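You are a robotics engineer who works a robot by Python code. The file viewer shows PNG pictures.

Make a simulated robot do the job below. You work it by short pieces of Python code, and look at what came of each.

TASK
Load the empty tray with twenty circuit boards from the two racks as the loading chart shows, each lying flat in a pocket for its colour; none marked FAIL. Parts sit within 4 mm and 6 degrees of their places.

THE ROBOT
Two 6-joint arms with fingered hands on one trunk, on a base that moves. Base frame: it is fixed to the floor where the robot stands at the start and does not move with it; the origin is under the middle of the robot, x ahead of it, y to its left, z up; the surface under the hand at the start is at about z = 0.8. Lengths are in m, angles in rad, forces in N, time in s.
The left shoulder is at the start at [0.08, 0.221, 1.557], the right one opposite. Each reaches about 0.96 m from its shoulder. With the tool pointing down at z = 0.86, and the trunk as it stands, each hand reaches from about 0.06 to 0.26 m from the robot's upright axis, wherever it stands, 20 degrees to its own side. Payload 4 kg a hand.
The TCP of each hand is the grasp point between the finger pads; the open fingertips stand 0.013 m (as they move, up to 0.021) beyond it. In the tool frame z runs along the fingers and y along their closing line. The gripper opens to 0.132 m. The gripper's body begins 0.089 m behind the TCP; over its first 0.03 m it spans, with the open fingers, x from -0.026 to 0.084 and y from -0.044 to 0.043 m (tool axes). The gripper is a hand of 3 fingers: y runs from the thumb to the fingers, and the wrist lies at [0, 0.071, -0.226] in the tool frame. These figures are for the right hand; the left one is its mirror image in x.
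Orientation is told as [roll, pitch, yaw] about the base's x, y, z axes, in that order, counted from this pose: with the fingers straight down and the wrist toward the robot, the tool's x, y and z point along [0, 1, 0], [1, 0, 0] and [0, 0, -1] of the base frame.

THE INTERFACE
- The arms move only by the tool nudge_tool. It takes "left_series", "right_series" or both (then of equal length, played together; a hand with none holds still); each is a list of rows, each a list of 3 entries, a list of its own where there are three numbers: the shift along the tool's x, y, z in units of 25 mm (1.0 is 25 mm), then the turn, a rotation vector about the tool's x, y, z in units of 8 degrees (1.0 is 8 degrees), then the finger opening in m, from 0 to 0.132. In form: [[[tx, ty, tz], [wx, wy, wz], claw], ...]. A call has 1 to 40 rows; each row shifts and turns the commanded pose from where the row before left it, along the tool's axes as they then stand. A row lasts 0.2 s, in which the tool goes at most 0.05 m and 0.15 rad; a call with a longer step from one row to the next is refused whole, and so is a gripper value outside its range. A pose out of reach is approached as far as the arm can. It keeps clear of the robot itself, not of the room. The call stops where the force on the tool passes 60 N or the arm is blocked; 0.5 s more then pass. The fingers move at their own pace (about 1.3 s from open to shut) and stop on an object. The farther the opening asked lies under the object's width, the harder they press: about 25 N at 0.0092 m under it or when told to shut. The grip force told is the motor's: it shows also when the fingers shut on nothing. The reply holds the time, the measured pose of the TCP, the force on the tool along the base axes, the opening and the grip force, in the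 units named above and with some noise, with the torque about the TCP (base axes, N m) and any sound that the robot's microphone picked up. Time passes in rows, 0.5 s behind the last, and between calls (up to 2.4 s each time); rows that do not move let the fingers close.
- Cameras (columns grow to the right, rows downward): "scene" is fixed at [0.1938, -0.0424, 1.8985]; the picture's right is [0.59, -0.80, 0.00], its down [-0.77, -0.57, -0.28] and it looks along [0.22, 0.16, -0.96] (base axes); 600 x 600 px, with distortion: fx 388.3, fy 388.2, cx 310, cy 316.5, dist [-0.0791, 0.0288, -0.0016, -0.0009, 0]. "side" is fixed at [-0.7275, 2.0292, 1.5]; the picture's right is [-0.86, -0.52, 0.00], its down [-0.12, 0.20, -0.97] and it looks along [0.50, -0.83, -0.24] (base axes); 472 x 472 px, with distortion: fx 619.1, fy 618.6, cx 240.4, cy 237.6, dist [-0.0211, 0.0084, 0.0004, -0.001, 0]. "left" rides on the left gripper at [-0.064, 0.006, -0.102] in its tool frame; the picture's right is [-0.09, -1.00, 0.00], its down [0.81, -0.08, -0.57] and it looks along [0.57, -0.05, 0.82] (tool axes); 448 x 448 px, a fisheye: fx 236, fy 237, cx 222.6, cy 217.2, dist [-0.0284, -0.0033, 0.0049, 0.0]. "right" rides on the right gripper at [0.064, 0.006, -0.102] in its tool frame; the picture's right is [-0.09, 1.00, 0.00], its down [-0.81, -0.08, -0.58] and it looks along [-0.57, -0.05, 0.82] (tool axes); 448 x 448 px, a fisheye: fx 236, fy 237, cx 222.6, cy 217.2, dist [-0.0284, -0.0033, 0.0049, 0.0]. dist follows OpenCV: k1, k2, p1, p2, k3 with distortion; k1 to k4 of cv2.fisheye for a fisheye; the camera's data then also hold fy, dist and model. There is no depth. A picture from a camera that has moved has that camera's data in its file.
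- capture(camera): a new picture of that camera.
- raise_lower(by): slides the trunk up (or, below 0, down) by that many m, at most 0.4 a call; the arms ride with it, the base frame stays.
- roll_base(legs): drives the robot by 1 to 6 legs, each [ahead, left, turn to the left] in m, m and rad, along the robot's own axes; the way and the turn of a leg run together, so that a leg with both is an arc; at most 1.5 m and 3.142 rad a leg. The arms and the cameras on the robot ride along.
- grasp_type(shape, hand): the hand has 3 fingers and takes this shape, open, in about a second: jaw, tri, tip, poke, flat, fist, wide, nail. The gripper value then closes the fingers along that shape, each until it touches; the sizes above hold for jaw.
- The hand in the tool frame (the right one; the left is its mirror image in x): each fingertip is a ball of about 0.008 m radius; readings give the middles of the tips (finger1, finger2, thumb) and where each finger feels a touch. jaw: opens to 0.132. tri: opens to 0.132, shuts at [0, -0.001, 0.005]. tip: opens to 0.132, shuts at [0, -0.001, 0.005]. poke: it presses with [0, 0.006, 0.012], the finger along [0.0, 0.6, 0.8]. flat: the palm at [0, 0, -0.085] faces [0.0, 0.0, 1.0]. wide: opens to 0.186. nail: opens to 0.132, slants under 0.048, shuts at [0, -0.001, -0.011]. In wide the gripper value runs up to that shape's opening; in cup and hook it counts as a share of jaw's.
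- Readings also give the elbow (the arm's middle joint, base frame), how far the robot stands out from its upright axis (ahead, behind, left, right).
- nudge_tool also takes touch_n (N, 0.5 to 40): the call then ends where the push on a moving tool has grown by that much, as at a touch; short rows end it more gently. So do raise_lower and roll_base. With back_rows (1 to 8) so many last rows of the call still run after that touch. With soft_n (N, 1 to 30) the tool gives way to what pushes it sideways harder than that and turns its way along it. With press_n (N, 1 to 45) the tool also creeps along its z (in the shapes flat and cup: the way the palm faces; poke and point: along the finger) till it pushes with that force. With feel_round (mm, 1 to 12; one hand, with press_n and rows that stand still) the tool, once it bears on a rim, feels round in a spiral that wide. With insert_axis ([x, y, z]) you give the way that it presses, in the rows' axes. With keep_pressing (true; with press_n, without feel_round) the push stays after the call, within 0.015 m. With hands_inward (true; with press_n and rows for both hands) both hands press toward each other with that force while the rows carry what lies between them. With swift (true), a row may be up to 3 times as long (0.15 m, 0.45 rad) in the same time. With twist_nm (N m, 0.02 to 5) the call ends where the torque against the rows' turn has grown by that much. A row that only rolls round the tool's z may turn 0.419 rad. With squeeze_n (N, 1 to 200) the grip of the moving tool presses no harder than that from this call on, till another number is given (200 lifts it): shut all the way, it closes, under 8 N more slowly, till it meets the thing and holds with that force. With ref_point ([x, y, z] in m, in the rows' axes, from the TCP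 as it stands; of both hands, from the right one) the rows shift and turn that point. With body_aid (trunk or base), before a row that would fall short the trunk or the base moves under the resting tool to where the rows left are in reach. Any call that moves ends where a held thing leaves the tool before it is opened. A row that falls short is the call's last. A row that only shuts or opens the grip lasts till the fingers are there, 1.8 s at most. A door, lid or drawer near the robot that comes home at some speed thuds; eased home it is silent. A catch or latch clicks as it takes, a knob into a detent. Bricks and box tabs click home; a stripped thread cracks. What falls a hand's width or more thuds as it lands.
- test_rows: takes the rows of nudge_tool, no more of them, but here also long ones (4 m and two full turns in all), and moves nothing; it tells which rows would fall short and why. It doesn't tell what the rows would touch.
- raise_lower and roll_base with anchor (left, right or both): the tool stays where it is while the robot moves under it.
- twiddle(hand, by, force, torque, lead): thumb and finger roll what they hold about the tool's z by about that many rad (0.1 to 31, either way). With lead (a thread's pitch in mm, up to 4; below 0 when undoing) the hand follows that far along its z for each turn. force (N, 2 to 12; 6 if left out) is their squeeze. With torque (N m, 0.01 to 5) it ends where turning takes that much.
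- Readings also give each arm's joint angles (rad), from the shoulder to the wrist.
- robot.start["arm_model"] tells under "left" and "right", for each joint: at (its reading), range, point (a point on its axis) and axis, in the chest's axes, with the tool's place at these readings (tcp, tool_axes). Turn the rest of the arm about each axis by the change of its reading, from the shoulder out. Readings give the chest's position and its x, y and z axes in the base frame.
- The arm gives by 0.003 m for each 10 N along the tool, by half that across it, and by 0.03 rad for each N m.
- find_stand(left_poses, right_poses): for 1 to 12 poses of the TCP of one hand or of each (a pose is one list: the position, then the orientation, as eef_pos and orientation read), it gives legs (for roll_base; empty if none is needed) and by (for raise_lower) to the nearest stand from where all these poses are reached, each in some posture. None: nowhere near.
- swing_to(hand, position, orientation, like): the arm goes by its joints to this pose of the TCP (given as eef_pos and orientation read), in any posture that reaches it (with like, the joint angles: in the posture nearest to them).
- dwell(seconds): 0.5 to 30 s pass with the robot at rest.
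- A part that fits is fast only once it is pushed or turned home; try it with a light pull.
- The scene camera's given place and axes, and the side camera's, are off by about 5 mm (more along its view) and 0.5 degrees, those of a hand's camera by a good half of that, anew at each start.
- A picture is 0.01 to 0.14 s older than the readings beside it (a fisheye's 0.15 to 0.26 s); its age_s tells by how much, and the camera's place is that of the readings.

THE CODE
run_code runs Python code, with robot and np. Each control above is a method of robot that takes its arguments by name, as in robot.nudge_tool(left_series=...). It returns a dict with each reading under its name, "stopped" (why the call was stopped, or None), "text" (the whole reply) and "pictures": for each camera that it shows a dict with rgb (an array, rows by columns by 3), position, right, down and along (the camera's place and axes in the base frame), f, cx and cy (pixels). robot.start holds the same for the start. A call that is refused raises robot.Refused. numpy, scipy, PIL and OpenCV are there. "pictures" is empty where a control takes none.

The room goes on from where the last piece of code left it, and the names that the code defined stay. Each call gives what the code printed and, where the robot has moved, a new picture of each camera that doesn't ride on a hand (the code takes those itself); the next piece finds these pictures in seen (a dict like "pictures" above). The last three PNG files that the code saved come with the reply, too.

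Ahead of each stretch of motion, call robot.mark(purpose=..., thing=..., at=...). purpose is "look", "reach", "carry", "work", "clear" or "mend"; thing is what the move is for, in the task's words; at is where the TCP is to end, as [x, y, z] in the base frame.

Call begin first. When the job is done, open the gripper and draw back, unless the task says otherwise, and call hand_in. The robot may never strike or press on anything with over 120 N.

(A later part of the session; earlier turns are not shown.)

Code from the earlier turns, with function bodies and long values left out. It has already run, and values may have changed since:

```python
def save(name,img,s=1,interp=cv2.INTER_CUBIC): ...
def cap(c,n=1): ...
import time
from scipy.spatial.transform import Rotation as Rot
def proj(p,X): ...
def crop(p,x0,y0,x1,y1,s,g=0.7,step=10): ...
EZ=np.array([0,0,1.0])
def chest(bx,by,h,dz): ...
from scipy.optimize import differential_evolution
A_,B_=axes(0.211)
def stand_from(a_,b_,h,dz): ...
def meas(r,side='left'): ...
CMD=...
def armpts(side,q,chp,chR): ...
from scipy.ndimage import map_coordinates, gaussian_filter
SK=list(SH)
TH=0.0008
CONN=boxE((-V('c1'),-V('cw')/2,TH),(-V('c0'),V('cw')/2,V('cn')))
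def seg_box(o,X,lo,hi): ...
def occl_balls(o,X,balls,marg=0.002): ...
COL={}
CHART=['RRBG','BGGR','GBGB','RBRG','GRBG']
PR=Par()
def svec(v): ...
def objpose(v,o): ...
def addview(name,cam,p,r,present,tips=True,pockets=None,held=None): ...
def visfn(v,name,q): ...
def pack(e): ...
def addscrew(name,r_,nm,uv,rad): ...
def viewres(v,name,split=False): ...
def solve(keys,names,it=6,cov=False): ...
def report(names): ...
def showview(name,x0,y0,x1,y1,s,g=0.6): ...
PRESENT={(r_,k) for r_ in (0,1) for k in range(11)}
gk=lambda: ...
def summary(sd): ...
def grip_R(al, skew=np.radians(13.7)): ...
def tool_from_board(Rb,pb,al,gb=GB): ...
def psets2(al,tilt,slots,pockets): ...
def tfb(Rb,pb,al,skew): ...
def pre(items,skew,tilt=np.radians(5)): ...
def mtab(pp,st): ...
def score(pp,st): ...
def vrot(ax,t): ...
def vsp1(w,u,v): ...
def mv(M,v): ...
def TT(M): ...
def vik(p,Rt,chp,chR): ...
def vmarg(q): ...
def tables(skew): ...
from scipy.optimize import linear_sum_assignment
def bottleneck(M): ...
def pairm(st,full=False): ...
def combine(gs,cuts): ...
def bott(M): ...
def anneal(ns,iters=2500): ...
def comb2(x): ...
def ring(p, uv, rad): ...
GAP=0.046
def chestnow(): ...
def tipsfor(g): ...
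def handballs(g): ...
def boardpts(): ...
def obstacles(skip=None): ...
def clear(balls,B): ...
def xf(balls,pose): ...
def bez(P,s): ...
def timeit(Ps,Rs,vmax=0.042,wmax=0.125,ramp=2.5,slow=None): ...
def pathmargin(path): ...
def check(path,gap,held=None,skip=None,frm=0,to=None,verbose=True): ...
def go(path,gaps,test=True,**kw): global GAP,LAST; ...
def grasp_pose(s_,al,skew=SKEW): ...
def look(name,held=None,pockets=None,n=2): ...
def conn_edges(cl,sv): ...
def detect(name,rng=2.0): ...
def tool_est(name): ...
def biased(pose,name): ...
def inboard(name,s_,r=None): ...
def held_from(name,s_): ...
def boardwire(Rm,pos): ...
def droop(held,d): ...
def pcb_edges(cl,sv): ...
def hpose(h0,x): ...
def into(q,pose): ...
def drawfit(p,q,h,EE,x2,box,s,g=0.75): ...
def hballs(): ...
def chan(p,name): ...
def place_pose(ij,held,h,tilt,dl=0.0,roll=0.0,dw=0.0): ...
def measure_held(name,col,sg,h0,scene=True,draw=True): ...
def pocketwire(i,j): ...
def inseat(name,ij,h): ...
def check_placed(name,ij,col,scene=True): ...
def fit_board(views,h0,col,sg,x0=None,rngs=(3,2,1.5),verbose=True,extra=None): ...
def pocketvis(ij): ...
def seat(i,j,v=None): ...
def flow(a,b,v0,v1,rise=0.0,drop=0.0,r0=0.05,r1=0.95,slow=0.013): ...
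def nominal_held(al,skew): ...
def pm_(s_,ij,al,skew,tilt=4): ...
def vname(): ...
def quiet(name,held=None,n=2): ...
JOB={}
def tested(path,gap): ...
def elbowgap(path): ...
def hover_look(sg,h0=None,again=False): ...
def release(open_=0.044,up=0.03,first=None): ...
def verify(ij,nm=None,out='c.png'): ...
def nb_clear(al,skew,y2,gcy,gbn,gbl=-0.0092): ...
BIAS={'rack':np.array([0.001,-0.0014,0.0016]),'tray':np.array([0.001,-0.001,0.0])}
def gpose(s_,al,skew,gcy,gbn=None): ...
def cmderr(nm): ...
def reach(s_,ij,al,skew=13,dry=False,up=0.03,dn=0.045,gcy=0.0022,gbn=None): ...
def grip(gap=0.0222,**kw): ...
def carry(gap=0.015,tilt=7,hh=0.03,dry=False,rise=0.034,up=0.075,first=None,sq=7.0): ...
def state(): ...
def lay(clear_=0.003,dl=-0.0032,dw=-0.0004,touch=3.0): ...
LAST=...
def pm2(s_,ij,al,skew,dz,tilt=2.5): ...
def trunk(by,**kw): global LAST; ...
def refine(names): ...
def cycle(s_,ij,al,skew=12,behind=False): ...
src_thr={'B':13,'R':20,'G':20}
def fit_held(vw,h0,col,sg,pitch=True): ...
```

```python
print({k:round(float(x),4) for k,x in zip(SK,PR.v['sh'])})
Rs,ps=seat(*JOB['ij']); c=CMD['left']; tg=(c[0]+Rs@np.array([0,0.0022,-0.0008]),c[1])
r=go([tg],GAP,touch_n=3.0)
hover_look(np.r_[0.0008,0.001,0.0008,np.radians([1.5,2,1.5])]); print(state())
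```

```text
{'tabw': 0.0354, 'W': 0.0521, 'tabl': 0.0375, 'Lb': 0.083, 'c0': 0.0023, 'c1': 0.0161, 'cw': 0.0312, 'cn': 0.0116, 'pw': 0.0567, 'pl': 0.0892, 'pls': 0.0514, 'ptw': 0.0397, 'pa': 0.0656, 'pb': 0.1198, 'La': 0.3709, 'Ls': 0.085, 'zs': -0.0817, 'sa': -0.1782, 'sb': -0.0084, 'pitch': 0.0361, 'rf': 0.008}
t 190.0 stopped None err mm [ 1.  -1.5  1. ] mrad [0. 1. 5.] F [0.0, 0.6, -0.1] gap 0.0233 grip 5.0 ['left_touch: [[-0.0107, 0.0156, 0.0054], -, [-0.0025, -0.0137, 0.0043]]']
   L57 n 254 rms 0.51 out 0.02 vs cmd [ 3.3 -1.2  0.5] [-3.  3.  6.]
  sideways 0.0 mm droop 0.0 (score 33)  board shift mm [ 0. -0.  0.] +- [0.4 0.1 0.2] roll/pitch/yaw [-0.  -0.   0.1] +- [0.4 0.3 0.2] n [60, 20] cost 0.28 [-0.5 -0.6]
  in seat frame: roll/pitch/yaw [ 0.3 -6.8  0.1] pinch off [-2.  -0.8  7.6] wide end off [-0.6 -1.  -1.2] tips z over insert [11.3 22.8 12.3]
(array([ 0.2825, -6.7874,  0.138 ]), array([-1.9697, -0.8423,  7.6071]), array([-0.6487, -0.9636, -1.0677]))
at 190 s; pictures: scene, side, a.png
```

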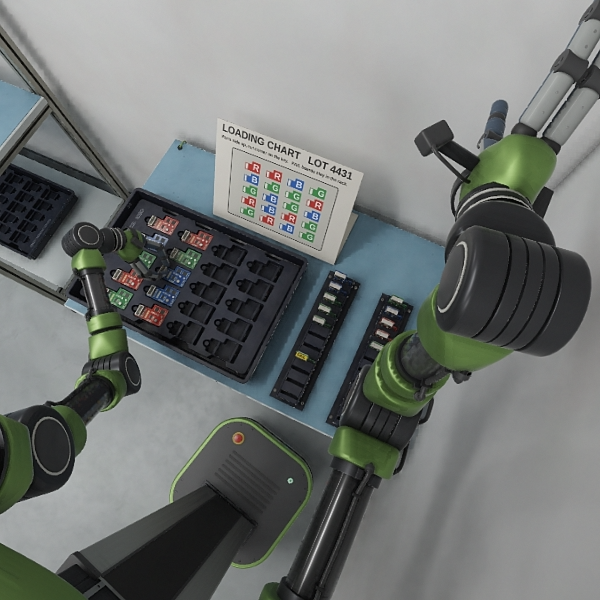

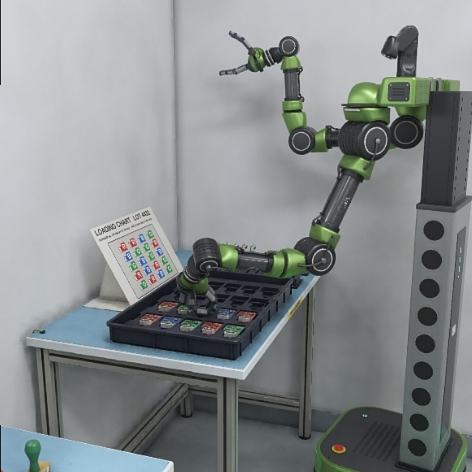

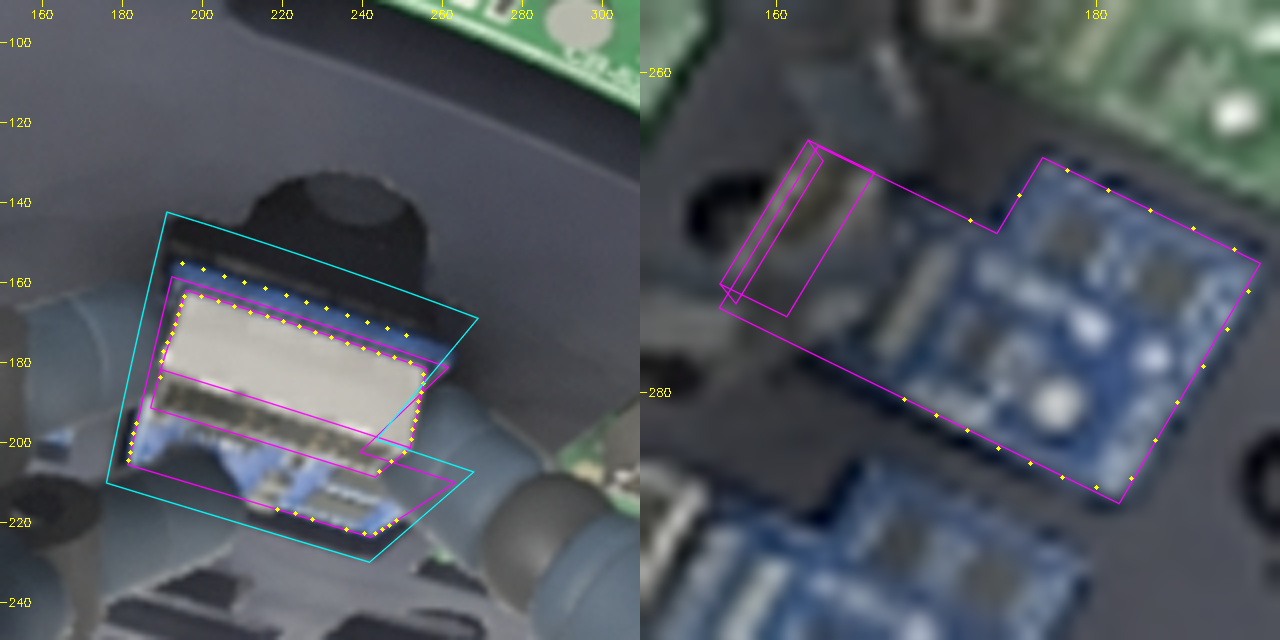

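```python
release()
```

```text
t 192.1 stopped None err mm [ 2.2 -0.8  1.7] mrad [1. 2. 5.] F [0.1, -0.3, 0.6] gap 0.0433 grip 0.0 []
   L58 n 347 rms 0.56 out 0.03 vs cmd [ 3.4 -1.2  0.1] [-2.  2.  7.]
  board shift mm [ 0.1  0.5 -0.9] +- [0.4 0.1 0.3] roll/pitch/yaw [-0.4  0.3  0.8] +- [0.4 0.2 0.2] n [85, 17] cost 0.18 [ 0.  -0.1]
at 192 s; pictures: scene, side, c.png
```

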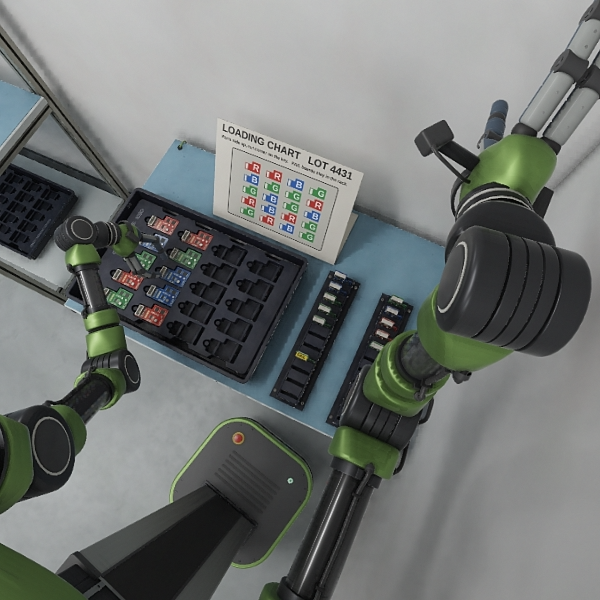

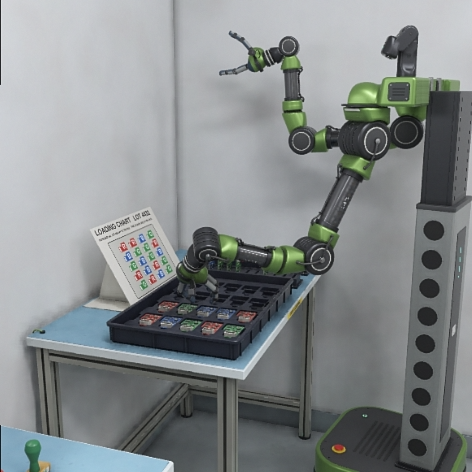

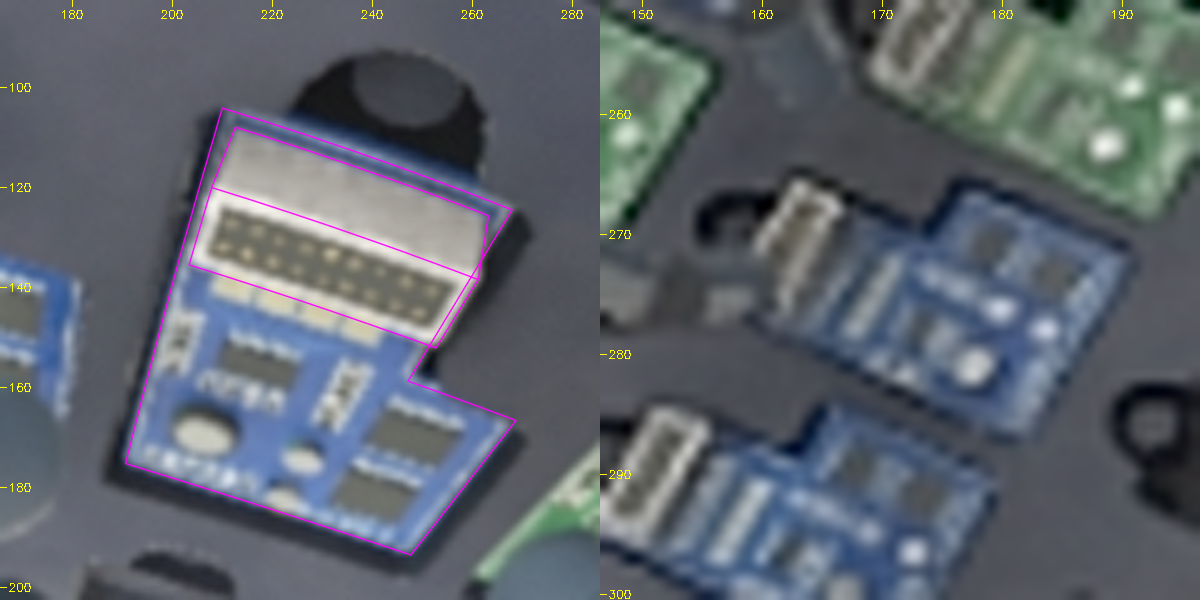

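```python
print({k:LAST[k] for k in LAST if k not in ('text','pictures') and not k.startswith('right_')})
cp0,cR0=chestnow(); print(cp0,chest(-0.1713,0.0272,-0.001,-0.199)[0],np.abs(cR0-chest(-0.1713,0.0272,-0.001,-0.199)[1]).max())
SL2=[(r_,k_) for r_ in (0,1) for k_ in range(5)]; PK2=[(i_,j_) for j_ in (2,3) for i_ in range(5)]
AL2=np.arange(38,61,2); SKW=11
# hand clearance by tilt angle
B=obstacles()
for ij in PK2:
    o=[]
    for al in AL2:
        h=droop(nominal_held(al,SKW),np.radians(6)); tg=place_pose(ij,h,0.0075,np.radians(7.5),dl=-0.0014)
        d=clear(xf(handballs(0.04),tg),[b for b in B if b[0]!='insert' and b[0]!='table']); o.append(round(min(d.values())*1000))
    print(ij,o)
for s_ in SL2:
    o=[]
    keep=set(PRESENT); 
    B2=[b for b in obstacles(s_) if not (b[0].startswith('(%d'%s_[0]) and s_[1]<eval(b[0])[1]<6)]
    for al in AL2:
        g=gpose(s_,al,SKW,0.0003); d=clear(xf(handballs(0.046),g),B2); o.append(round(min(d.values())*1000))
    print(s_,o)
```

```text
{'stopped': None, 'time': 192.1, 'left_eef_pos': [0.2834, 0.5672, 0.8863], 'left_orientation': [0.564, -0.155, -2.753], 'left_contact_force': [0.1, -0.3, 0.6], 'left_ft_torque': [0.06, 0.04, 0.0], 'left_finger_gap': 0.0433, 'left_gripper_force': 0.0, 'left_shape': 'tip', 'left_fingertips': [[-0.0123, 0.0301, 0.0064], [0.0119, 0.0305, 0.0048], [0.0003, -0.0306, 0.0044]], 'left_joint angles': [0.956, 0.354, 0.0, 1.527, 0.688, -1.574, 2.934], 'left_elbow': [0.0045, 0.3825, 1.0186], "left joints allow a turn about the tool's z of": [1.222, 0.0], 'trunk travel left (down, up)': [-0.611, 0.229], 'robot x, y, heading': [-0.1713, 0.0272, -0.001], 'stands out': [0.765, 0.29, 0.694, 0.304], 'chest position': [-0.1688, 0.0317, 1.358], 'chest axes': [[1.0, 0.0007, -0.0029], [-0.0007, 1.0, -0.0014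], [0.0029, 0.0014, 1.0]]}
[-0.1688  0.0317  1.358 ] [-0.1656  0.027   1.3575] 0.0016999998333333418
(0, 2) [5, 6, 7, 8, 8, 9, 9, 10, 10, 10, 11, 11]
(1, 2) [11, 15, 20, 24, 29, 33, 37, 41, 45, 49, 53, 57]
(2, 2) [11, 15, 20, 24, 29, 33, 37, 41, 45, 49, 53, 57]
(3, 2) [11, 15, 20, 24, 29, 33, 37, 41, 45, 49, 53, 57]
(4, 2) [-4, -4, -4, -4, -4, -3, -3, -3, -3, -3, -2, -2]
(0, 3) [5, 6, 7, 8, 8, 9, 9, 10, 10, 10, 11, 11]
(1, 3) [63, 63, 64, 64, 65, 65, 65, 66, 66, 66, 67, 67]
(2, 3) [92, 94, 94, 94, 93, 93, 92, 92, 91, 91, 90, 90]
(3, 3) [57, 57, 58, 58, 59, 59, 59, 60, 60, 60, 60, 60]
(4, 3) [-4, -4, -4, -4, -4, -3, -3, -3, -3, -3, -2, -2]
(0, 0) [22, 21, 20, 20, 19, 19, 18, 18, 17, 17, 16, 16]
(0, 1) [22, 21, 21, 20, 19, 19, 18, 18, 17, 17, 16, 16]
(0, 2) [22, 21, 21, 20, 19, 19, 18, 18, 17, 17, 17, 16]
(0, 3) [22, 21, 21, 20, 19, 19, 18, 18, 17, 17, 13, 9]
(0, 4) [22, 21, 21, 20, 19, 19, 18, 18, 17, 15, 12, 9]
(1, 0) [22, 21, 20, 20, 19, 19, 18, 18, 17, 17, 16, 16]
(1, 1) [22, 21, 21, 20, 19, 19, 18, 18, 17, 17, 16, 16]
(1, 2) [22, 21, 20, 20, 19, 19, 18, 18, 17, 17, 16, 16]
(1, 3) [22, 21, 20, 20, 19, 19, 18, 18, 17, 17, 16, 16]
(1, 4) [22, 21, 20, 20, 19, 19, 18, 18, 17, 17, 13, 9]
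at 192 s; pictures: none, as the robot has not moved
```

```python
def build(skew,tilt=2.0):
    PS=[];RS=[]
    for s_ in SL2:
        for al in AL2:
            g=gpose(s_,al,skew,0.001); PS+=[g[0],g[0]+EZ*0.06]; RS+=[g[1],g[1]]
    for ij in PK2:
        for al in AL2:
            h=nominal_held(al,skew)
            for x in (0.008,0.04):
                t_=place_pose(ij,h,x,np.radians(tilt)); PS.append(t_[0]); RS.append(t_[1])
    return np.array(PS),np.array(RS)
PSS={sk:build(sk) for sk in (9,11,13)}
samec=np.array([[COL[s_]==CHART[i_][j_] for (i_,j_) in PK2] for s_ in SL2])
def evalst(a_,b_,h_,dz_,skews=(11,),almin=38,full=False):
    cp_,cR=chest(*stand_from(a_,b_,h_,dz_)); cp_=cp_+[-0.003,0.003,0]; Ms=[]
    for sk in skews:
        q=vik(*PSS[sk],cp_,cR); m=vmarg(q).reshape(20,len(AL2),2).min(2); m[:,AL2<almin]=-9
        Ms.append(np.minimum(m[:10,None],m[None,10:]))
    M=np.concatenate(Ms,2); pmx=np.where(samec,M.max(2),-9)
    r_,c_=linear_sum_assignment(np.exp(-np.clip(pmx,-0.6,1)*40))
    if full: return [(SL2[i],PK2[j],int(AL2[M[i,j].argmax()%len(AL2)]),skews[M[i,j].argmax()//len(AL2)],round(float(pmx[i,j]),3)) for i,j in zip(r_,c_)]
    return pmx[r_,c_].min()
t0=time.time()
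for almin in (38,44,48):
  for hb in ((-0.001,0.001),(-0.5,0.5)):
    res=differential_evolution(lambda x:-evalst(*x,almin=almin),[(-0.2,0.03),(0.0,0.2),hb,(-0.25,0.028)],seed=1,popsize=12,maxiter=25,tol=1e-3,polish=False)
    print(almin,hb,res.x.round(3),round(-res.fun,3),round(time.time()-t0))
```

```text
38 (-0.001, 0.001) [-0.018  0.    -0.    -0.039] 0.222 1
38 (-0.5, 0.5) [-0.173  0.    -0.327 -0.048] 0.286 2
44 (-0.001, 0.001) [-0.038  0.    -0.    -0.055] 0.135 3
44 (-0.5, 0.5) [-0.198  0.002 -0.41  -0.067] 0.217 4
48 (-0.001, 0.001) [-0.052  0.    -0.001 -0.066] 0.077 5
48 (-0.5, 0.5) [-0.199  0.    -0.44  -0.081] 0.173 6
at 192 s; pictures: none, as the robot has not moved
```

```python
def wallclear(a_,b_,h_,dz_):
    cp_,cR=chest(*stand_from(a_,b_,h_,dz_)); Y,r2=armpts('right',LAST['right_joint angles'],cp_,cR)
    return round(float((Y@B_-r2).min()+0.365),3),round(float(0.87-(Y@A_+r2).max()),3),round(float((Y[:,2]-r2).min()),3)
bn=np.array([-0.1713,0.0272,0]); print('now a,b',bn@A_,bn@B_,wallclear(bn@A_,bn@B_,0,-0.199),'start',wallclear(0,0,0,0))
for st_ in [(-0.018,0,0,-0.039),(-0.038,0,0,-0.055),(-0.052,0,0,-0.066),(-0.049,0.005,0,-0.044),(-0.09,0,-0.12,-0.06),(-0.198,0.002,-0.41,-0.067)]:
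    print(st_,wallclear(*st_)); 
    for almin in (44,48): print('   ',evalst(*st_,almin=almin,full=True))
print(robot.start['text'][:1500])
```

```text
now a,b -0.16180419387180736 0.062473457127764094 (0.124, 0.294, 1.246) start (0.062, 0.132, 1.445)
(-0.018, 0, 0, -0.039) (0.062, 0.15, 1.406)
    [((0, 0), (0, 2), 44, 11, 0.335), ((0, 1), (2, 3), 44, 11, 0.305), ((0, 2), (1, 2), 44, 11, 0.26), ((0, 3), (2, 2), 44, 11, 0.193), ((0, 4), (0, 3), 44, 11, 0.12), ((1, 0), (3, 3), 44, 11, 0.091), ((1, 1), (4, 2), 44, 11, 0.11), ((1, 2), (3, 2), 44, 11, 0.134), ((1, 3), (1, 3), 44, 11, 0.166), ((1, 4), (4, 3), 44, 11, -0.045)]
    [((0, 0), (0, 2), 48, 11, 0.262), ((0, 1), (4, 2), 48, 11, 0.226), ((0, 2), (1, 2), 48, 11, 0.174), ((0, 3), (2, 2), 48, 11, 0.099), ((0, 4), (0, 3), 48, 11, 0.016), ((1, 0), (3, 3), 48, 11, 0.002), ((1, 1), (2, 3), 48, 11, 0.034), ((1, 2), (3, 2), 48, 11, 0.075), ((1, 3), (1, 3), 48, 11, -0.093), ((1, 4), (4, 3), 48, 11, -0.271)]
(-0.038, 0, 0, -0.055) (0.062, 0.17, 1.39)
    [((0, 0), (4, 2), 48, 11, 0.307), ((0, 1), (0, 2), 44, 11, 0.348), ((0, 2), (1, 2), 44, 11, 0.321), ((0, 3), (2, 2), 44, 11, 0.262), ((0, 4), (3, 3), 44, 11, 0.198), ((1, 0), (0, 3), 44, 11, 0.136), ((1, 1), (2, 3), 44, 11, 0.153), ((1, 2), (1, 3), 44, 11, 0.169), ((1, 3), (3, 2), 44, 11, 0.195), ((1, 4), (4, 3), 44, 11, 0.142)]
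    [((0, 0), (0, 2), 48, 11, 0.307), ((0, 1), (4, 2), 48, 11, 0.278), ((0, 2), (1, 2), 48, 11, 0.235), ((0, 3), (2, 2), 48, 11, 0.169), ((0, 4), (0, 3), 48, 11, 0.097), ((1, 0), (3, 3), 48, 11, 0.046), ((1, 1), (2, 3), 48, 11, 0.069), ((1, 2), (3, 2), 48, 11, 0.097), ((1, 3), (1, 3), 48, 11, 0.139), ((1, 4), (4, 3), 48, 11, -0.065)]
(-0.052, 0, 0, -0.066) (0.062, 0.184, 1.379)
    [((0, 0), (4, 2), 48, 11, 0.316), ((0, 1), (0, 2), 44, 11, 0.32), ((0, 2), (2, 2), 44, 11, 0.361), ((0, 3), (1, 2), 44, 11, 0.308), ((0, 4), (3, 3), 44, 11, 0.249), ((1, 0), (0, 3), 44, 11, 0.104), ((1, 1), (2, 3), 44, 11, 0.182), ((1, 2), (1, 3), 44, 11, 0.134), ((1, 3), (3, 2), 44, 11, 0.216), ((1, 4), (4, 3), 44, 11, 0.246)]
    [((0, 0), (4, 2), 48, 11, 0.316), ((0, 1), (0, 2), 48, 11, 0.298), ((0, 2), (1, 2), 48, 11, 0.275), ((0, 3), (2, 2), 48, 11, 0.216), ((0, 4), (3, 3), 48, 11, 0.15), ((1, 0), (0, 3), 48, 11, 0.077), ((1, 1), (2, 3), 48, 11, 0.096), ((1, 2), (1, 3), 48, 11, 0.116), ((1, 3), (3, 2), 48, 11, 0.151), ((1, 4), (4, 3), 48, 11, 0.076)]
(-0.049, 0.005, 0, -0.044) (0.067, 0.181, 1.401)
    [((0, 0), (0, 2), 44, 11, 0.356), ((0, 1), (4, 2), 44, 11, 0.321), ((0, 2), (1, 2), 44, 11, 0.301), ((0, 3), (2, 2), 44, 11, 0.246), ((0, 4), (3, 3), 44, 11, 0.185), ((1, 0), (0, 3), 44, 11, 0.088), ((1, 1), (2, 3), 44, 11, 0.108), ((1, 2), (3, 2), 44, 11, 0.126), ((1, 3), (1, 3), 44, 11, 0.154), ((1, 4), (4, 3), 44, 11, 0.136)]
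    [((0, 0), (0, 2), 48, 11, 0.285), ((0, 1), (4, 2), 48, 11, 0.258), ((0, 2), (1, 2), 48, 11, 0.218), ((0, 3), (2, 2), 48, 11, 0.156), ((0, 4), (0, 3), 48, 11, 0.087), ((1, 0), (3, 3), 48, 11, -0.004), ((1, 1), (2, 3), 48, 11, 0.022), ((1, 2), (3, 2), 48, 11, 0.054), ((1, 3), (1, 3), 48, 11, 0.099), ((1, 4), (4, 3), 48, 11, -0.101)]
(-0.09, 0, -0.12, -0.06) (0.019, 0.25, 1.385)
    [((0, 0), (0, 2), 44, 11, 0.38), ((0, 1), (4, 2), 48, 11, 0.345), ((0, 2), (4, 3), 44, 11, 0.399), ((0, 3), (1, 2), 44, 11, 0.352), ((0, 4), (2, 2), 44, 11, 0.298), ((1, 0), (0, 3), 44, 11, 0.149), ((1, 1), (2, 3), 44, 11, 0.172), ((1, 2), (1, 3), 44, 11, 0.166), ((1, 3), (3, 2), 44, 11, 0.188), ((1, 4), (3, 3), 44, 11, 0.208)]
    [((0, 0), (0, 2), 48, 11, 0.352), ((0, 1), (4, 2), 48, 11, 0.345), ((0, 2), (1, 2), 48, 11, 0.32), ((0, 3), (2, 2), 48, 11, 0.268), ((0, 4), (3, 3), 48, 11, 0.208), ((1, 0), (0, 3), 48, 11, 0.071), ((1, 1), (2, 3), 48, 11, 0.081), ((1, 2), (3, 2), 48, 11, 0.091), ((1, 3), (1, 3), 48, 11, 0.112), ((1, 4), (4, 3), 48, 11, 0.148)]
(-0.198, 0.002, -0.41, -0.067) (-0.141, 0.467, 1.378)
    [((0, 0), (0, 2), 60, 11, 0.237), ((0, 1), (4, 2), 60, 11, 0.221), ((0, 2), (4, 3), 58, 11, 0.375), ((0, 3), (1, 2), 52, 11, 0.409), ((0, 4), (2, 2), 50, 11, 0.411), ((1, 0), (0, 3), 44, 11, 0.241), ((1, 1), (2, 3), 44, 11, 0.228), ((1, 2), (3, 2), 44, 11, 0.244), ((1, 3), (1, 3), 44, 11, 0.216), ((1, 4), (3, 3), 44, 11, 0.223)]
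    [((0, 0), (0, 2), 60, 11, 0.237), ((0, 1), (4, 2), 60, 11, 0.221), ((0, 2), (4, 3), 58, 11, 0.375), ((0, 3), (1, 2), 52, 11, 0.409), ((0, 4), (2, 2), 50, 11, 0.411), ((1, 0), (0, 3), 48, 11, 0.165), ((1, 1), (2, 3), 48, 11, 0.164), ((1, 2), (3, 2), 48, 11, 0.155), ((1, 3), (1, 3), 48, 11, 0.142), ((1, 4), (3, 3), 48, 11, 0.129)]
time: 0.0
left_eef_pos: [0.5839, 0.0914, 0.9422]
left_orientation: [0.001, 0.003, 0.002]
left_contact_force: [-0.7, -0.1, -0.8]
left_ft_torque: [-0.03, -0.01, 0.02]
left_finger_gap: 0.1316
left_gripper_force: 0.0
left_shape: jaw
left_fingertips: [[-0.0121, 0.0735, 0.005], [0.0122, 0.0737, 0.005], [0.0006, -0.075, 0.0035]]
left_joint angles: [-0.222, 0.661, 0.0, 0.682, 0.157, -2.023, 0.241]
left_elbow: [0.3357, 0.1645, 1.2818]
right_eef_pos: [0.5829, -0.0916, 0.9432]
right_orientation: [0.0, 0.001, -0.001]
right_contact_force: [0.4, 0.3, -0.1]
right_ft_torque: [-0.01, 0.01, -0.01]
right_finger_gap: 0.132
right_gripper_force: 0.1
right_shape: jaw
right_fingertips: [[0.0123, 0.0742, 0.0049], [-0.0115, 0.0736, 0.0053], [-0.0001, -0.075, 0.0041]]
right_joint angles: [-0.222, 0.663, 0.0, 0.681, 0.157, -2.023, 0.239]
right_elbow: [0.3337, -0.1635, 1.2829]
trunk travel left (down, up): [-0.809, 0.031]
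robot x, y, heading: [0.0002, -0.0001, 0.001]
stands out: [0.716, 0.29, 0.307, 0.306]
chest position: [0.0057, -0.0002, 1.5565]
chest axes: [[1.0, 0.0, -0.0035], [0.0, 1.0, 0.0], [0.0035, 0.0, 1.0]]
at 192 s; pictures: none, as the robot has not moved
```

```python
st2=stand_from(-0.05,0.002,0,-0.065); bx_,by_,bh_=LAST['robot x, y, heading']
dzn=0.031-LAST['trunk travel left (down, up)'][1]; print(st2,dzn)
g=gpose((0,4),48,11,0.0003)
robot.mark(purpose='reach',thing='green circuit board in the left rack',at=g[0].tolist())
trunk(-0.065-dzn)
d=Rot.from_euler('z',-bh_).as_matrix()@np.array([st2[0]-bx_,st2[1]-by_,0])
r=robot.roll_base(legs=[[float(d[0]),float(d[1]),float(-bh_)]]); LAST=r; CMD['left']=meas(r)
print(r['text'])
BIAS['rack']*=0.5; BIAS['tray']*=0.5
```

```text
(np.float64(-0.0493099739449172), np.float64(-0.008516247386706609), 0, -0.065) -0.198
trunk None 0.133
time: 196.6
left_eef_pos: [0.4071, 0.5301, 1.0193]
left_orientation: [0.572, -0.156, -2.756]
left_contact_force: [-0.9, 0.3, -0.1]
left_ft_torque: [0.02, -0.01, 0.0]
left_finger_gap: 0.0432
left_gripper_force: 0.0
left_shape: tip
left_fingertips: [[-0.0123, 0.0301, 0.0064], [0.0119, 0.0305, 0.0048], [0.0003, -0.0306, 0.0044]]
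left_joint angles: [0.96, 0.356, 0.0, 1.52, 0.693, -1.578, 2.932]
left_elbow: [0.1267, 0.3477, 1.1514]
right_eef_pos: [0.6872, -0.0637, 1.7654]
right_orientation: [2.314, -1.265, -2.076]
right_contact_force: [0.5, -0.4, -0.1]
right_ft_torque: [0.0, 0.0, -0.02]
right_finger_gap: 0.132
right_gripper_force: 0.0
right_shape: jaw
right_fingertips: [[0.0123, 0.0742, 0.0049], [-0.0115, 0.0736, 0.0053], [-0.0001, -0.075, 0.0041]]
right_joint angles: [-0.222, 1.358, 0.0, 1.714, 0.155, -1.972, 0.241]
right_elbow: [0.3993, -0.146, 1.4454]
trunk travel left (down, up): [-0.744, 0.096]
robot x, y, heading: [-0.0489, -0.0084, -0.002]
stands out: [0.763, 0.29, 0.696, 0.304]
chest position: [-0.0448, -0.0042, 1.4908]
chest axes: [[1.0, -0.0009, -0.002], [0.0009, 1.0, -0.0016], [0.002, 0.0016, 1.0]]
at 197 s; pictures: scene, side
```

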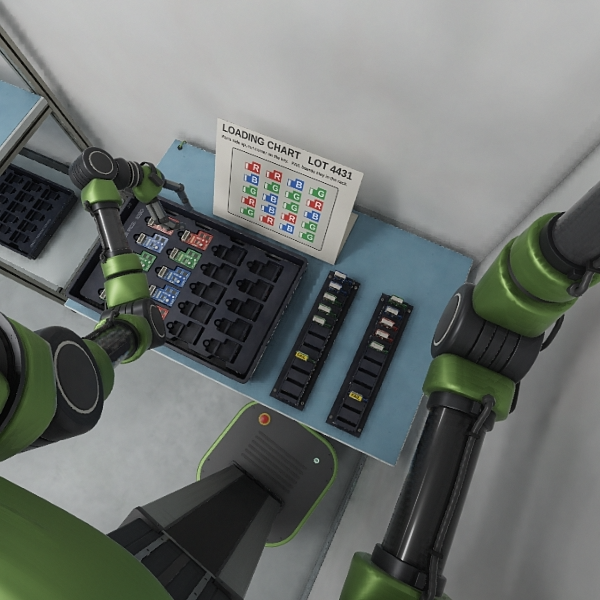

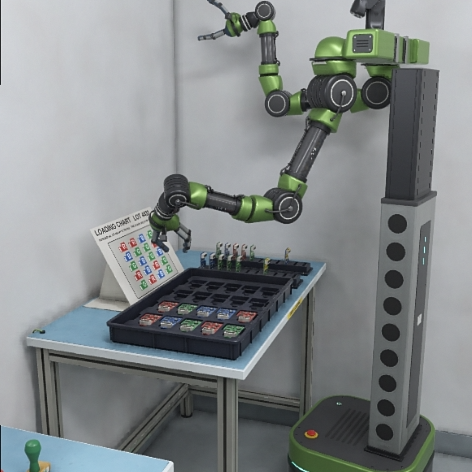

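```python
nm=vname(); 
try: quiet(nm)
except AssertionError as e: print('fit',e)
PLAN=[((0,4),(3,3)),((0,3),(2,2)),((0,2),(1,2)),((0,1),(0,2)),((0,0),(4,2)),((1,4),(4,3)),((1,3),(3,2)),((1,2),(1,3)),((1,1),(2,3)),((1,0),(0,3))]
for s_,ij in PLAN: print(s_,ij,[(al,pm2(s_,ij,al,11,0,2.0)) for al in (44,46,48,50,52,55)])
pth=reach((0,4),(3,3),48,skew=11,dry=True,gcy=0.0012)
S_=cap('scene',3); save('a.png',crop(S_,270,260,430,440,6))
```

```text
L59 n 355 rms 0.34 out 0.01 vs cmd [2.5 0.8 0.6] [-2.  1.  2.]
(0, 4) (3, 3) [(44, (0.24, 0.32)), (46, (0.19, 0.32)), (48, (0.14, 0.31)), (50, (0.09, 0.31)), (52, (0.04, 0.31)), (55, (-0.03, 0.3))]
(0, 3) (2, 2) [(44, (0.3, 0.37)), (46, (0.25, 0.37)), (48, (0.2, 0.37)), (50, (0.16, 0.37)), (52, (0.11, 0.37)), (55, (0.05, 0.37))]
(0, 2) (1, 2) [(44, (0.35, 0.32)), (46, (0.31, 0.32)), (48, (0.26, 0.31)), (50, (0.22, 0.31)), (52, (0.18, 0.31)), (55, (0.13, 0.3))]
(0, 1) (0, 2) [(44, (0.38, 0.31)), (46, (0.34, 0.3)), (48, (0.3, 0.29)), (50, (0.26, 0.28)), (52, (0.23, 0.28)), (55, (0.18, 0.26))]
(0, 0) (4, 2) [(44, (0.4, 0.27)), (46, (0.36, 0.29)), (48, (0.33, 0.31)), (50, (0.29, 0.33)), (52, (0.26, 0.35)), (55, (0.21, 0.38))]
(1, 4) (4, 3) [(44, (0.22, 0.44)), (46, (0.14, 0.46)), (48, (0.04, 0.48)), (50, (-0.07, 0.48)), (52, (-0.19, 0.49)), (55, (-0.39, 0.49))]
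(1, 3) (3, 2) [(44, (0.22, 0.4)), (46, (0.19, 0.42)), (48, (0.16, 0.44)), (50, (0.13, 0.45)), (52, (-0.02, 0.47)), (55, (-0.27, 0.47))]
(1, 2) (1, 3) [(44, (0.2, 0.13)), (46, (0.16, 0.13)), (48, (0.12, 0.12)), (50, (0.09, 0.11)), (52, (0.06, 0.1)), (55, (-0.11, 0.08))]
(1, 1) (2, 3) [(44, (0.18, 0.21)), (46, (0.14, 0.2)), (48, (0.1, 0.19)), (50, (0.06, 0.19)), (52, (0.02, 0.18)), (55, (-0.03, 0.17))]
(1, 0) (0, 3) [(44, (0.16, 0.1)), (46, (0.12, 0.09)), (48, (0.08, 0.08)), (50, (0.03, 0.06)), (52, (-0.02, 0.05)), (55, (-0.08, 0.03))]
reach (0, 4) bow 0 0 rows 21 margin 0.08 hand [('(0, 4)', 7.6), ('rack', 17.0), ('(0, 7)', 25.0)] board [] arm [('(0, 7)', 98.2)] right arm 0.291
at 197 s; pictures: scene, side, a.png
```

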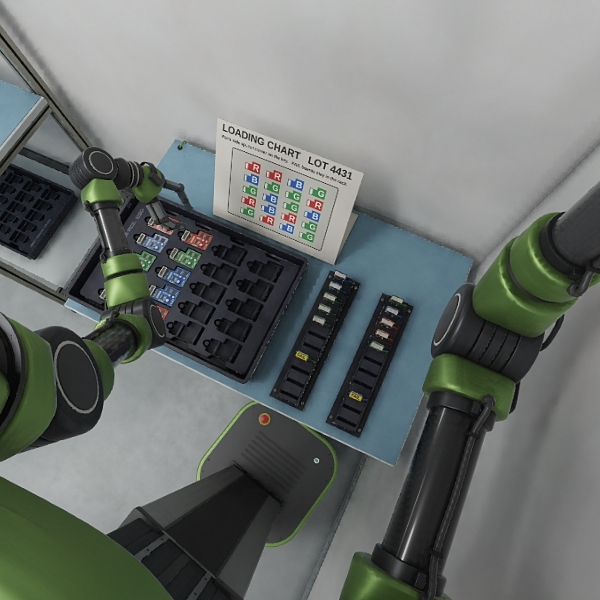

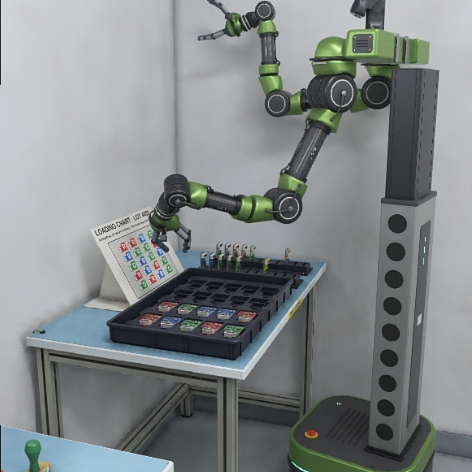

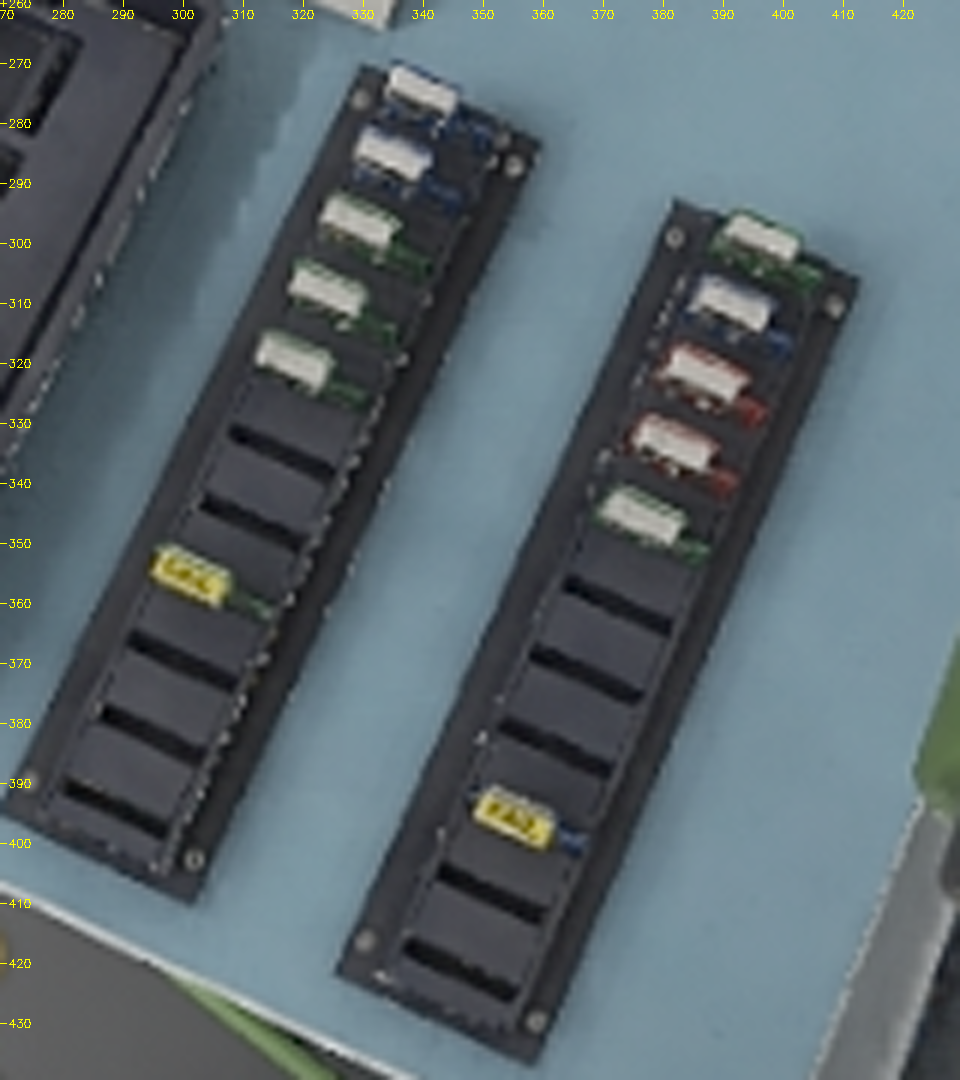

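```python
print(cycle((0,4),(3,3),48,11))
```

```text
reach (0, 4) bow 0 0 rows 21 margin 0.08 hand [('(0, 4)', 7.6), ('rack', 17.0), ('(0, 7)', 25.0)] board [] arm [('(0, 7)', 98.2)] right arm 0.291
t 201.3 stopped None err mm [ 0.8 -0.   0.4] mrad [3. 4. 3.] F [0.4, 0.1, 0.0] gap 0.0449 grip 0.0 []
   L60 n 305 rms 0.33 out 0.00 vs cmd [ 1.7 -0.3  0.8] [1. 3. 2.]
   tips in board [[-11.4, 31.8, 4.8], [-28.9, 26.8, 21.6], [-10.1, -32.2, 6.7]]
t 203.2 stopped None err mm [ 0.4 -0.4 -0.2] mrad [4. 8. 5.] F [0.8, -0.8, 0.4] gap 0.0263 grip 5.6 ['left_touch: [[-0.0112, 0.0165, 0.0057], -, [-0.0006, -0.0133, 0.0048]]']
   L61 n 272 rms 0.31 out 0.01 vs cmd [ 1.5  0.1 -0.2] [3. 7. 3.]
  sideways 0.2 mm  board shift mm [-0.2 -0.  -0. ] +- [0.4 0.1 0.2] roll/pitch/yaw [-0.2  0.1  0.1] +- [0.4 0.7 0.3] n [50] cost 0.36 []
   tips in board [[-8.9, 22.3, 6.1], [-24.4, 12.4, 23.8], [-10.8, -21.9, 9.6]]
carry bow 0.1 0.03 rows 22 margin 0.14 hand [('insert', 24.5), ('table', 58.1), ('(0, 3)', 59.2)] board [('rim', 11.5), ('insert', 14.8), ('(0, 3)', 23.6)] arm [('(0, 7)', 101.7)] right arm 0.286
t 208.4 stopped None err mm [ 1.1 -0.   0.2] mrad [ 2.  5. -1.] F [0.2, 0.1, -0.4] gap 0.0245 grip 4.7 ['left_touch: [[-0.0097, 0.016, 0.005], -, [-0.0011, -0.0127, 0.0047]]']
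   L62 n 239 rms 0.47 out 0.00 vs cmd [ 1.6  0.4 -0. ] [ 4. -1.  1.]
  sideways 1.0 mm droop 0.5 (score 24)  board shift mm [-0.1 -0.   0.1] +- [0.5 0.1 0.2] roll/pitch/yaw [-0.1  0.2  0. ] +- [0.5 0.2 0.8] n [43, 26] cost 0.17 [-0.  -0.4]
  in seat frame: roll/pitch/yaw [-1.4 -8.6  0. ] pinch off [-3.  -0.8 30. ] wide end off [-1.2 -1.1 18.9] tips z over insert [33.1 47.5 35.5]
lay h 6.8 tilt 6.9 rows 5 margin 0.31 hand [('insert', 1.4), ('table', 35.0), ('rim', 63.7)] board [] arm [('rim', 123.1)] right arm 0.286
t 209.9 stopped None err mm [-0.8  0.6  0.7] mrad [ 4.  5. -2.] F [-0.2, 0.1, 0.9] gap 0.0245 grip 5.6 ['left_touch: [[-0.0098, 0.015, 0.0049], -, [-0.0016, -0.0152, 0.0068]]']
   L63 n 188 rms 0.49 out 0.01 vs cmd [-0.2  0.8  2.4] [4. 3. 1.]
  sideways 0.2 mm droop 0.0 (score 24)  board shift mm [-0.1 -0.   0.1] +- [0.4 0.1 0.1] roll/pitch/yaw [-0.  -0.2  0.2] +- [0.4 0.2 0.7] n [45, 26] cost 0.10 [-0.2 -0.5]
  in seat frame: roll/pitch/yaw [ 0.  -7.2  0.2] pinch off [-0.8  1.4  9.2] wide end off [ 0.7  1.2 -0.1] tips z over insert [12.9 27.4 14.2]
GOOD
t 212.1 stopped None err mm [-0.6  1.5  1.1] mrad [ 5.  3. -0.] F [0.2, 0.3, -0.9] gap 0.0439 grip 0.0 []
   L64 n 276 rms 0.41 out 0.00 vs cmd [0.7 0.5 1.4] [5. 2. 2.]
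  board shift mm [ 1.9  1.7 -0.5] +- [0.4 0.1 0.3] roll/pitch/yaw [-0.1  0.   1. ] +- [0.5 0.2 0.2] n [67, 18] cost 0.14 [ 0.  -0.1]
True
at 212 s; pictures: scene, side, b.png, a.png, c.png
```

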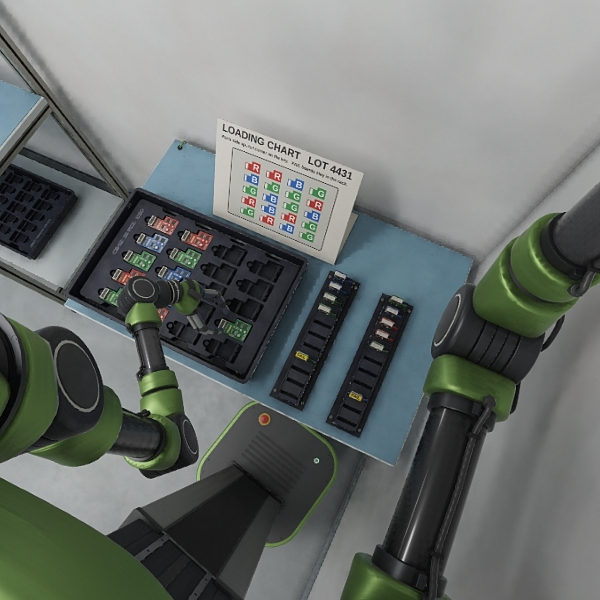

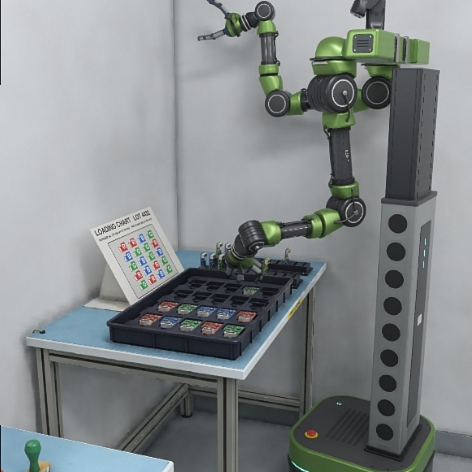

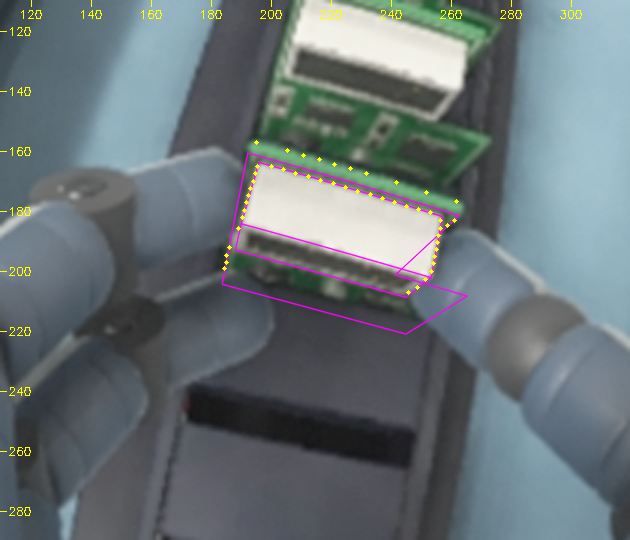

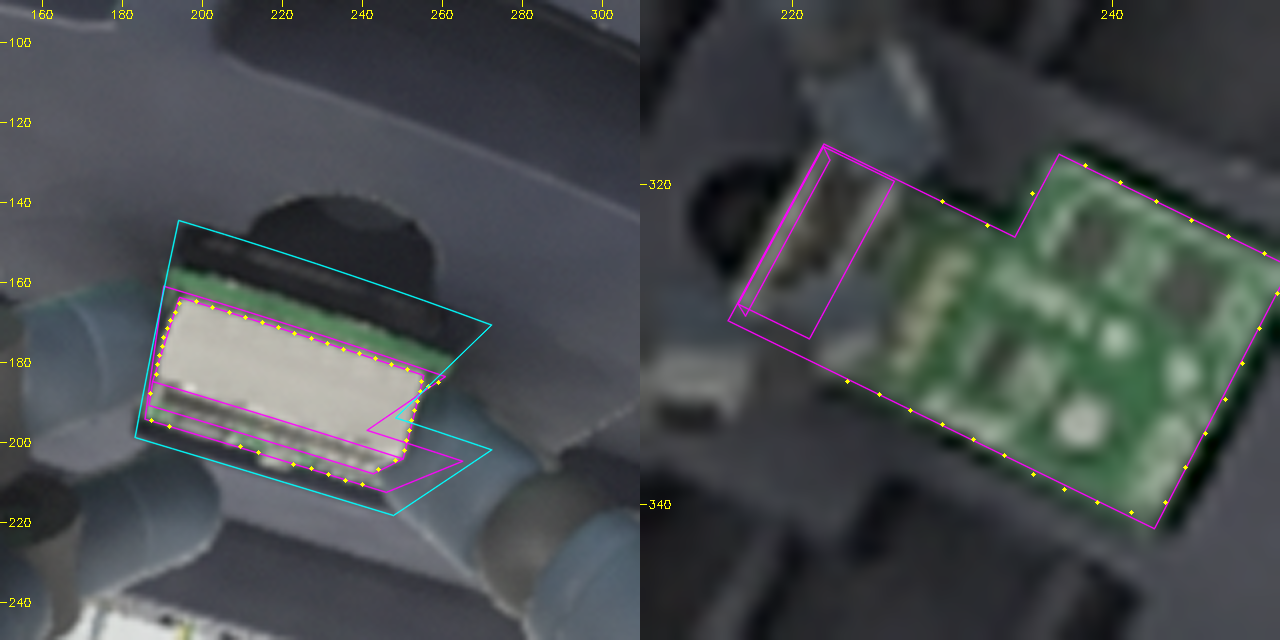

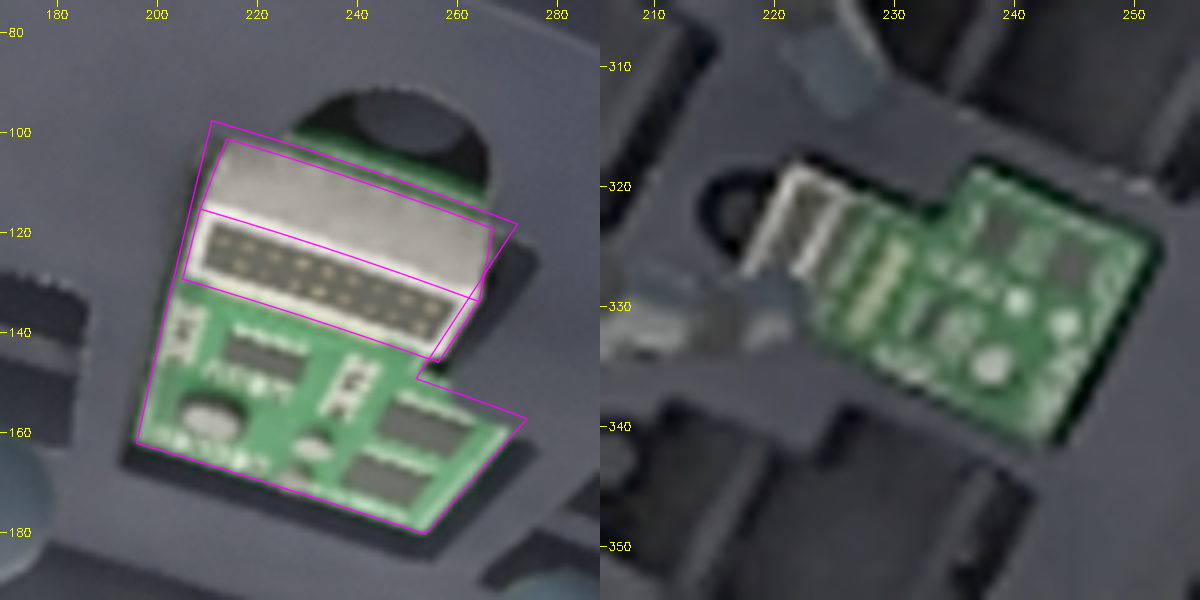

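```python
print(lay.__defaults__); lay.__defaults__=(0.0022,-0.0019,-0.0003,3.0)
print(cycle((0,3),(2,2),50,11))
```

```text
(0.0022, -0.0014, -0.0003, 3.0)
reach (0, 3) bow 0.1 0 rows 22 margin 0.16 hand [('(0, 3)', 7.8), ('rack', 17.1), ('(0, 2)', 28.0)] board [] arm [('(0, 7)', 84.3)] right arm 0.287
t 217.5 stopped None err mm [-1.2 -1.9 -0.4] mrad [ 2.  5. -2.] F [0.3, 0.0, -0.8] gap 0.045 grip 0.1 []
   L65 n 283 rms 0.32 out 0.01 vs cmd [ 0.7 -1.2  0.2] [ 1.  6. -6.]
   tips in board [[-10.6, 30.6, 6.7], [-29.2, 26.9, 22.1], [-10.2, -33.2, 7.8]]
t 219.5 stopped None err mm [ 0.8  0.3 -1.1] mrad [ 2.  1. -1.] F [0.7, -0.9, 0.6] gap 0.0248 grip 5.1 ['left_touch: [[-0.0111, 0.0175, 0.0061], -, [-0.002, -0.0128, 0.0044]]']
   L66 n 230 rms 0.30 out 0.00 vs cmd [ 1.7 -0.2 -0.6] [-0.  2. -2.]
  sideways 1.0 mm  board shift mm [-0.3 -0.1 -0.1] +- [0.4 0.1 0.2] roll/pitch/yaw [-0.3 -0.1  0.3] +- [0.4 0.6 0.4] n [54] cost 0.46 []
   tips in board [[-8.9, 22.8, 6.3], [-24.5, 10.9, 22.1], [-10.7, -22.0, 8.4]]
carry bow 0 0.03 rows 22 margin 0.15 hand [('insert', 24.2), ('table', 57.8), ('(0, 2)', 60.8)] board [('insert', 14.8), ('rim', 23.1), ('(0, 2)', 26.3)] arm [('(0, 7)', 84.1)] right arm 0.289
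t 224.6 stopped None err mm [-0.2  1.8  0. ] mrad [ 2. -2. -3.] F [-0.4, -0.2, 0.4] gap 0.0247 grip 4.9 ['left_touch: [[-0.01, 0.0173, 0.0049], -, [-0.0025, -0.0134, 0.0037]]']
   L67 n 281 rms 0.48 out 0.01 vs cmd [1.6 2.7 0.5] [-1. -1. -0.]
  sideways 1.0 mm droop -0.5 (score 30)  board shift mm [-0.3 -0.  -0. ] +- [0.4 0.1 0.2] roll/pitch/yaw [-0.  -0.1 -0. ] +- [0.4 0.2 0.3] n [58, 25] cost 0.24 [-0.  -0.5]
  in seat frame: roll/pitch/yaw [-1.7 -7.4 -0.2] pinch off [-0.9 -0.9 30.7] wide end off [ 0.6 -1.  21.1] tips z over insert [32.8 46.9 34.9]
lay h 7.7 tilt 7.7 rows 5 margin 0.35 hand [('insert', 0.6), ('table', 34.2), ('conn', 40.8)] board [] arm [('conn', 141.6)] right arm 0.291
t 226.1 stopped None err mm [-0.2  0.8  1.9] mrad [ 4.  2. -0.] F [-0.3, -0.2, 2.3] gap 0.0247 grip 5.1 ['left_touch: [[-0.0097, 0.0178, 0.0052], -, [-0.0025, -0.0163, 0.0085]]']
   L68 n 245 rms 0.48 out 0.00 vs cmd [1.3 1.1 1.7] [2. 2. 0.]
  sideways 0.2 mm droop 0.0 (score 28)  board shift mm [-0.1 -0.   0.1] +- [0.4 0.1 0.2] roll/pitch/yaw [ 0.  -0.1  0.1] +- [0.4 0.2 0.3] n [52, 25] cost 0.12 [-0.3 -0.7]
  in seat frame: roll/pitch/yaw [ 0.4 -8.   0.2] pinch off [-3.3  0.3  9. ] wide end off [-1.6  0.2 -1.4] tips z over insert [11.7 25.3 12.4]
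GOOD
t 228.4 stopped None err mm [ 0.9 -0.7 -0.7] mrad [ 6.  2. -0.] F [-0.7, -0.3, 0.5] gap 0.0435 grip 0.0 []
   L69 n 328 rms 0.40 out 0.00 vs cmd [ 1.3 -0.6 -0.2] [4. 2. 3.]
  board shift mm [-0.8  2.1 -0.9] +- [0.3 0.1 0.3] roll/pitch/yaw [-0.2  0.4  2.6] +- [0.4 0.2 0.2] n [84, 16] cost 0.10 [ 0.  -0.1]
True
at 228 s; pictures: scene, side, b.png, a.png, c.png
```

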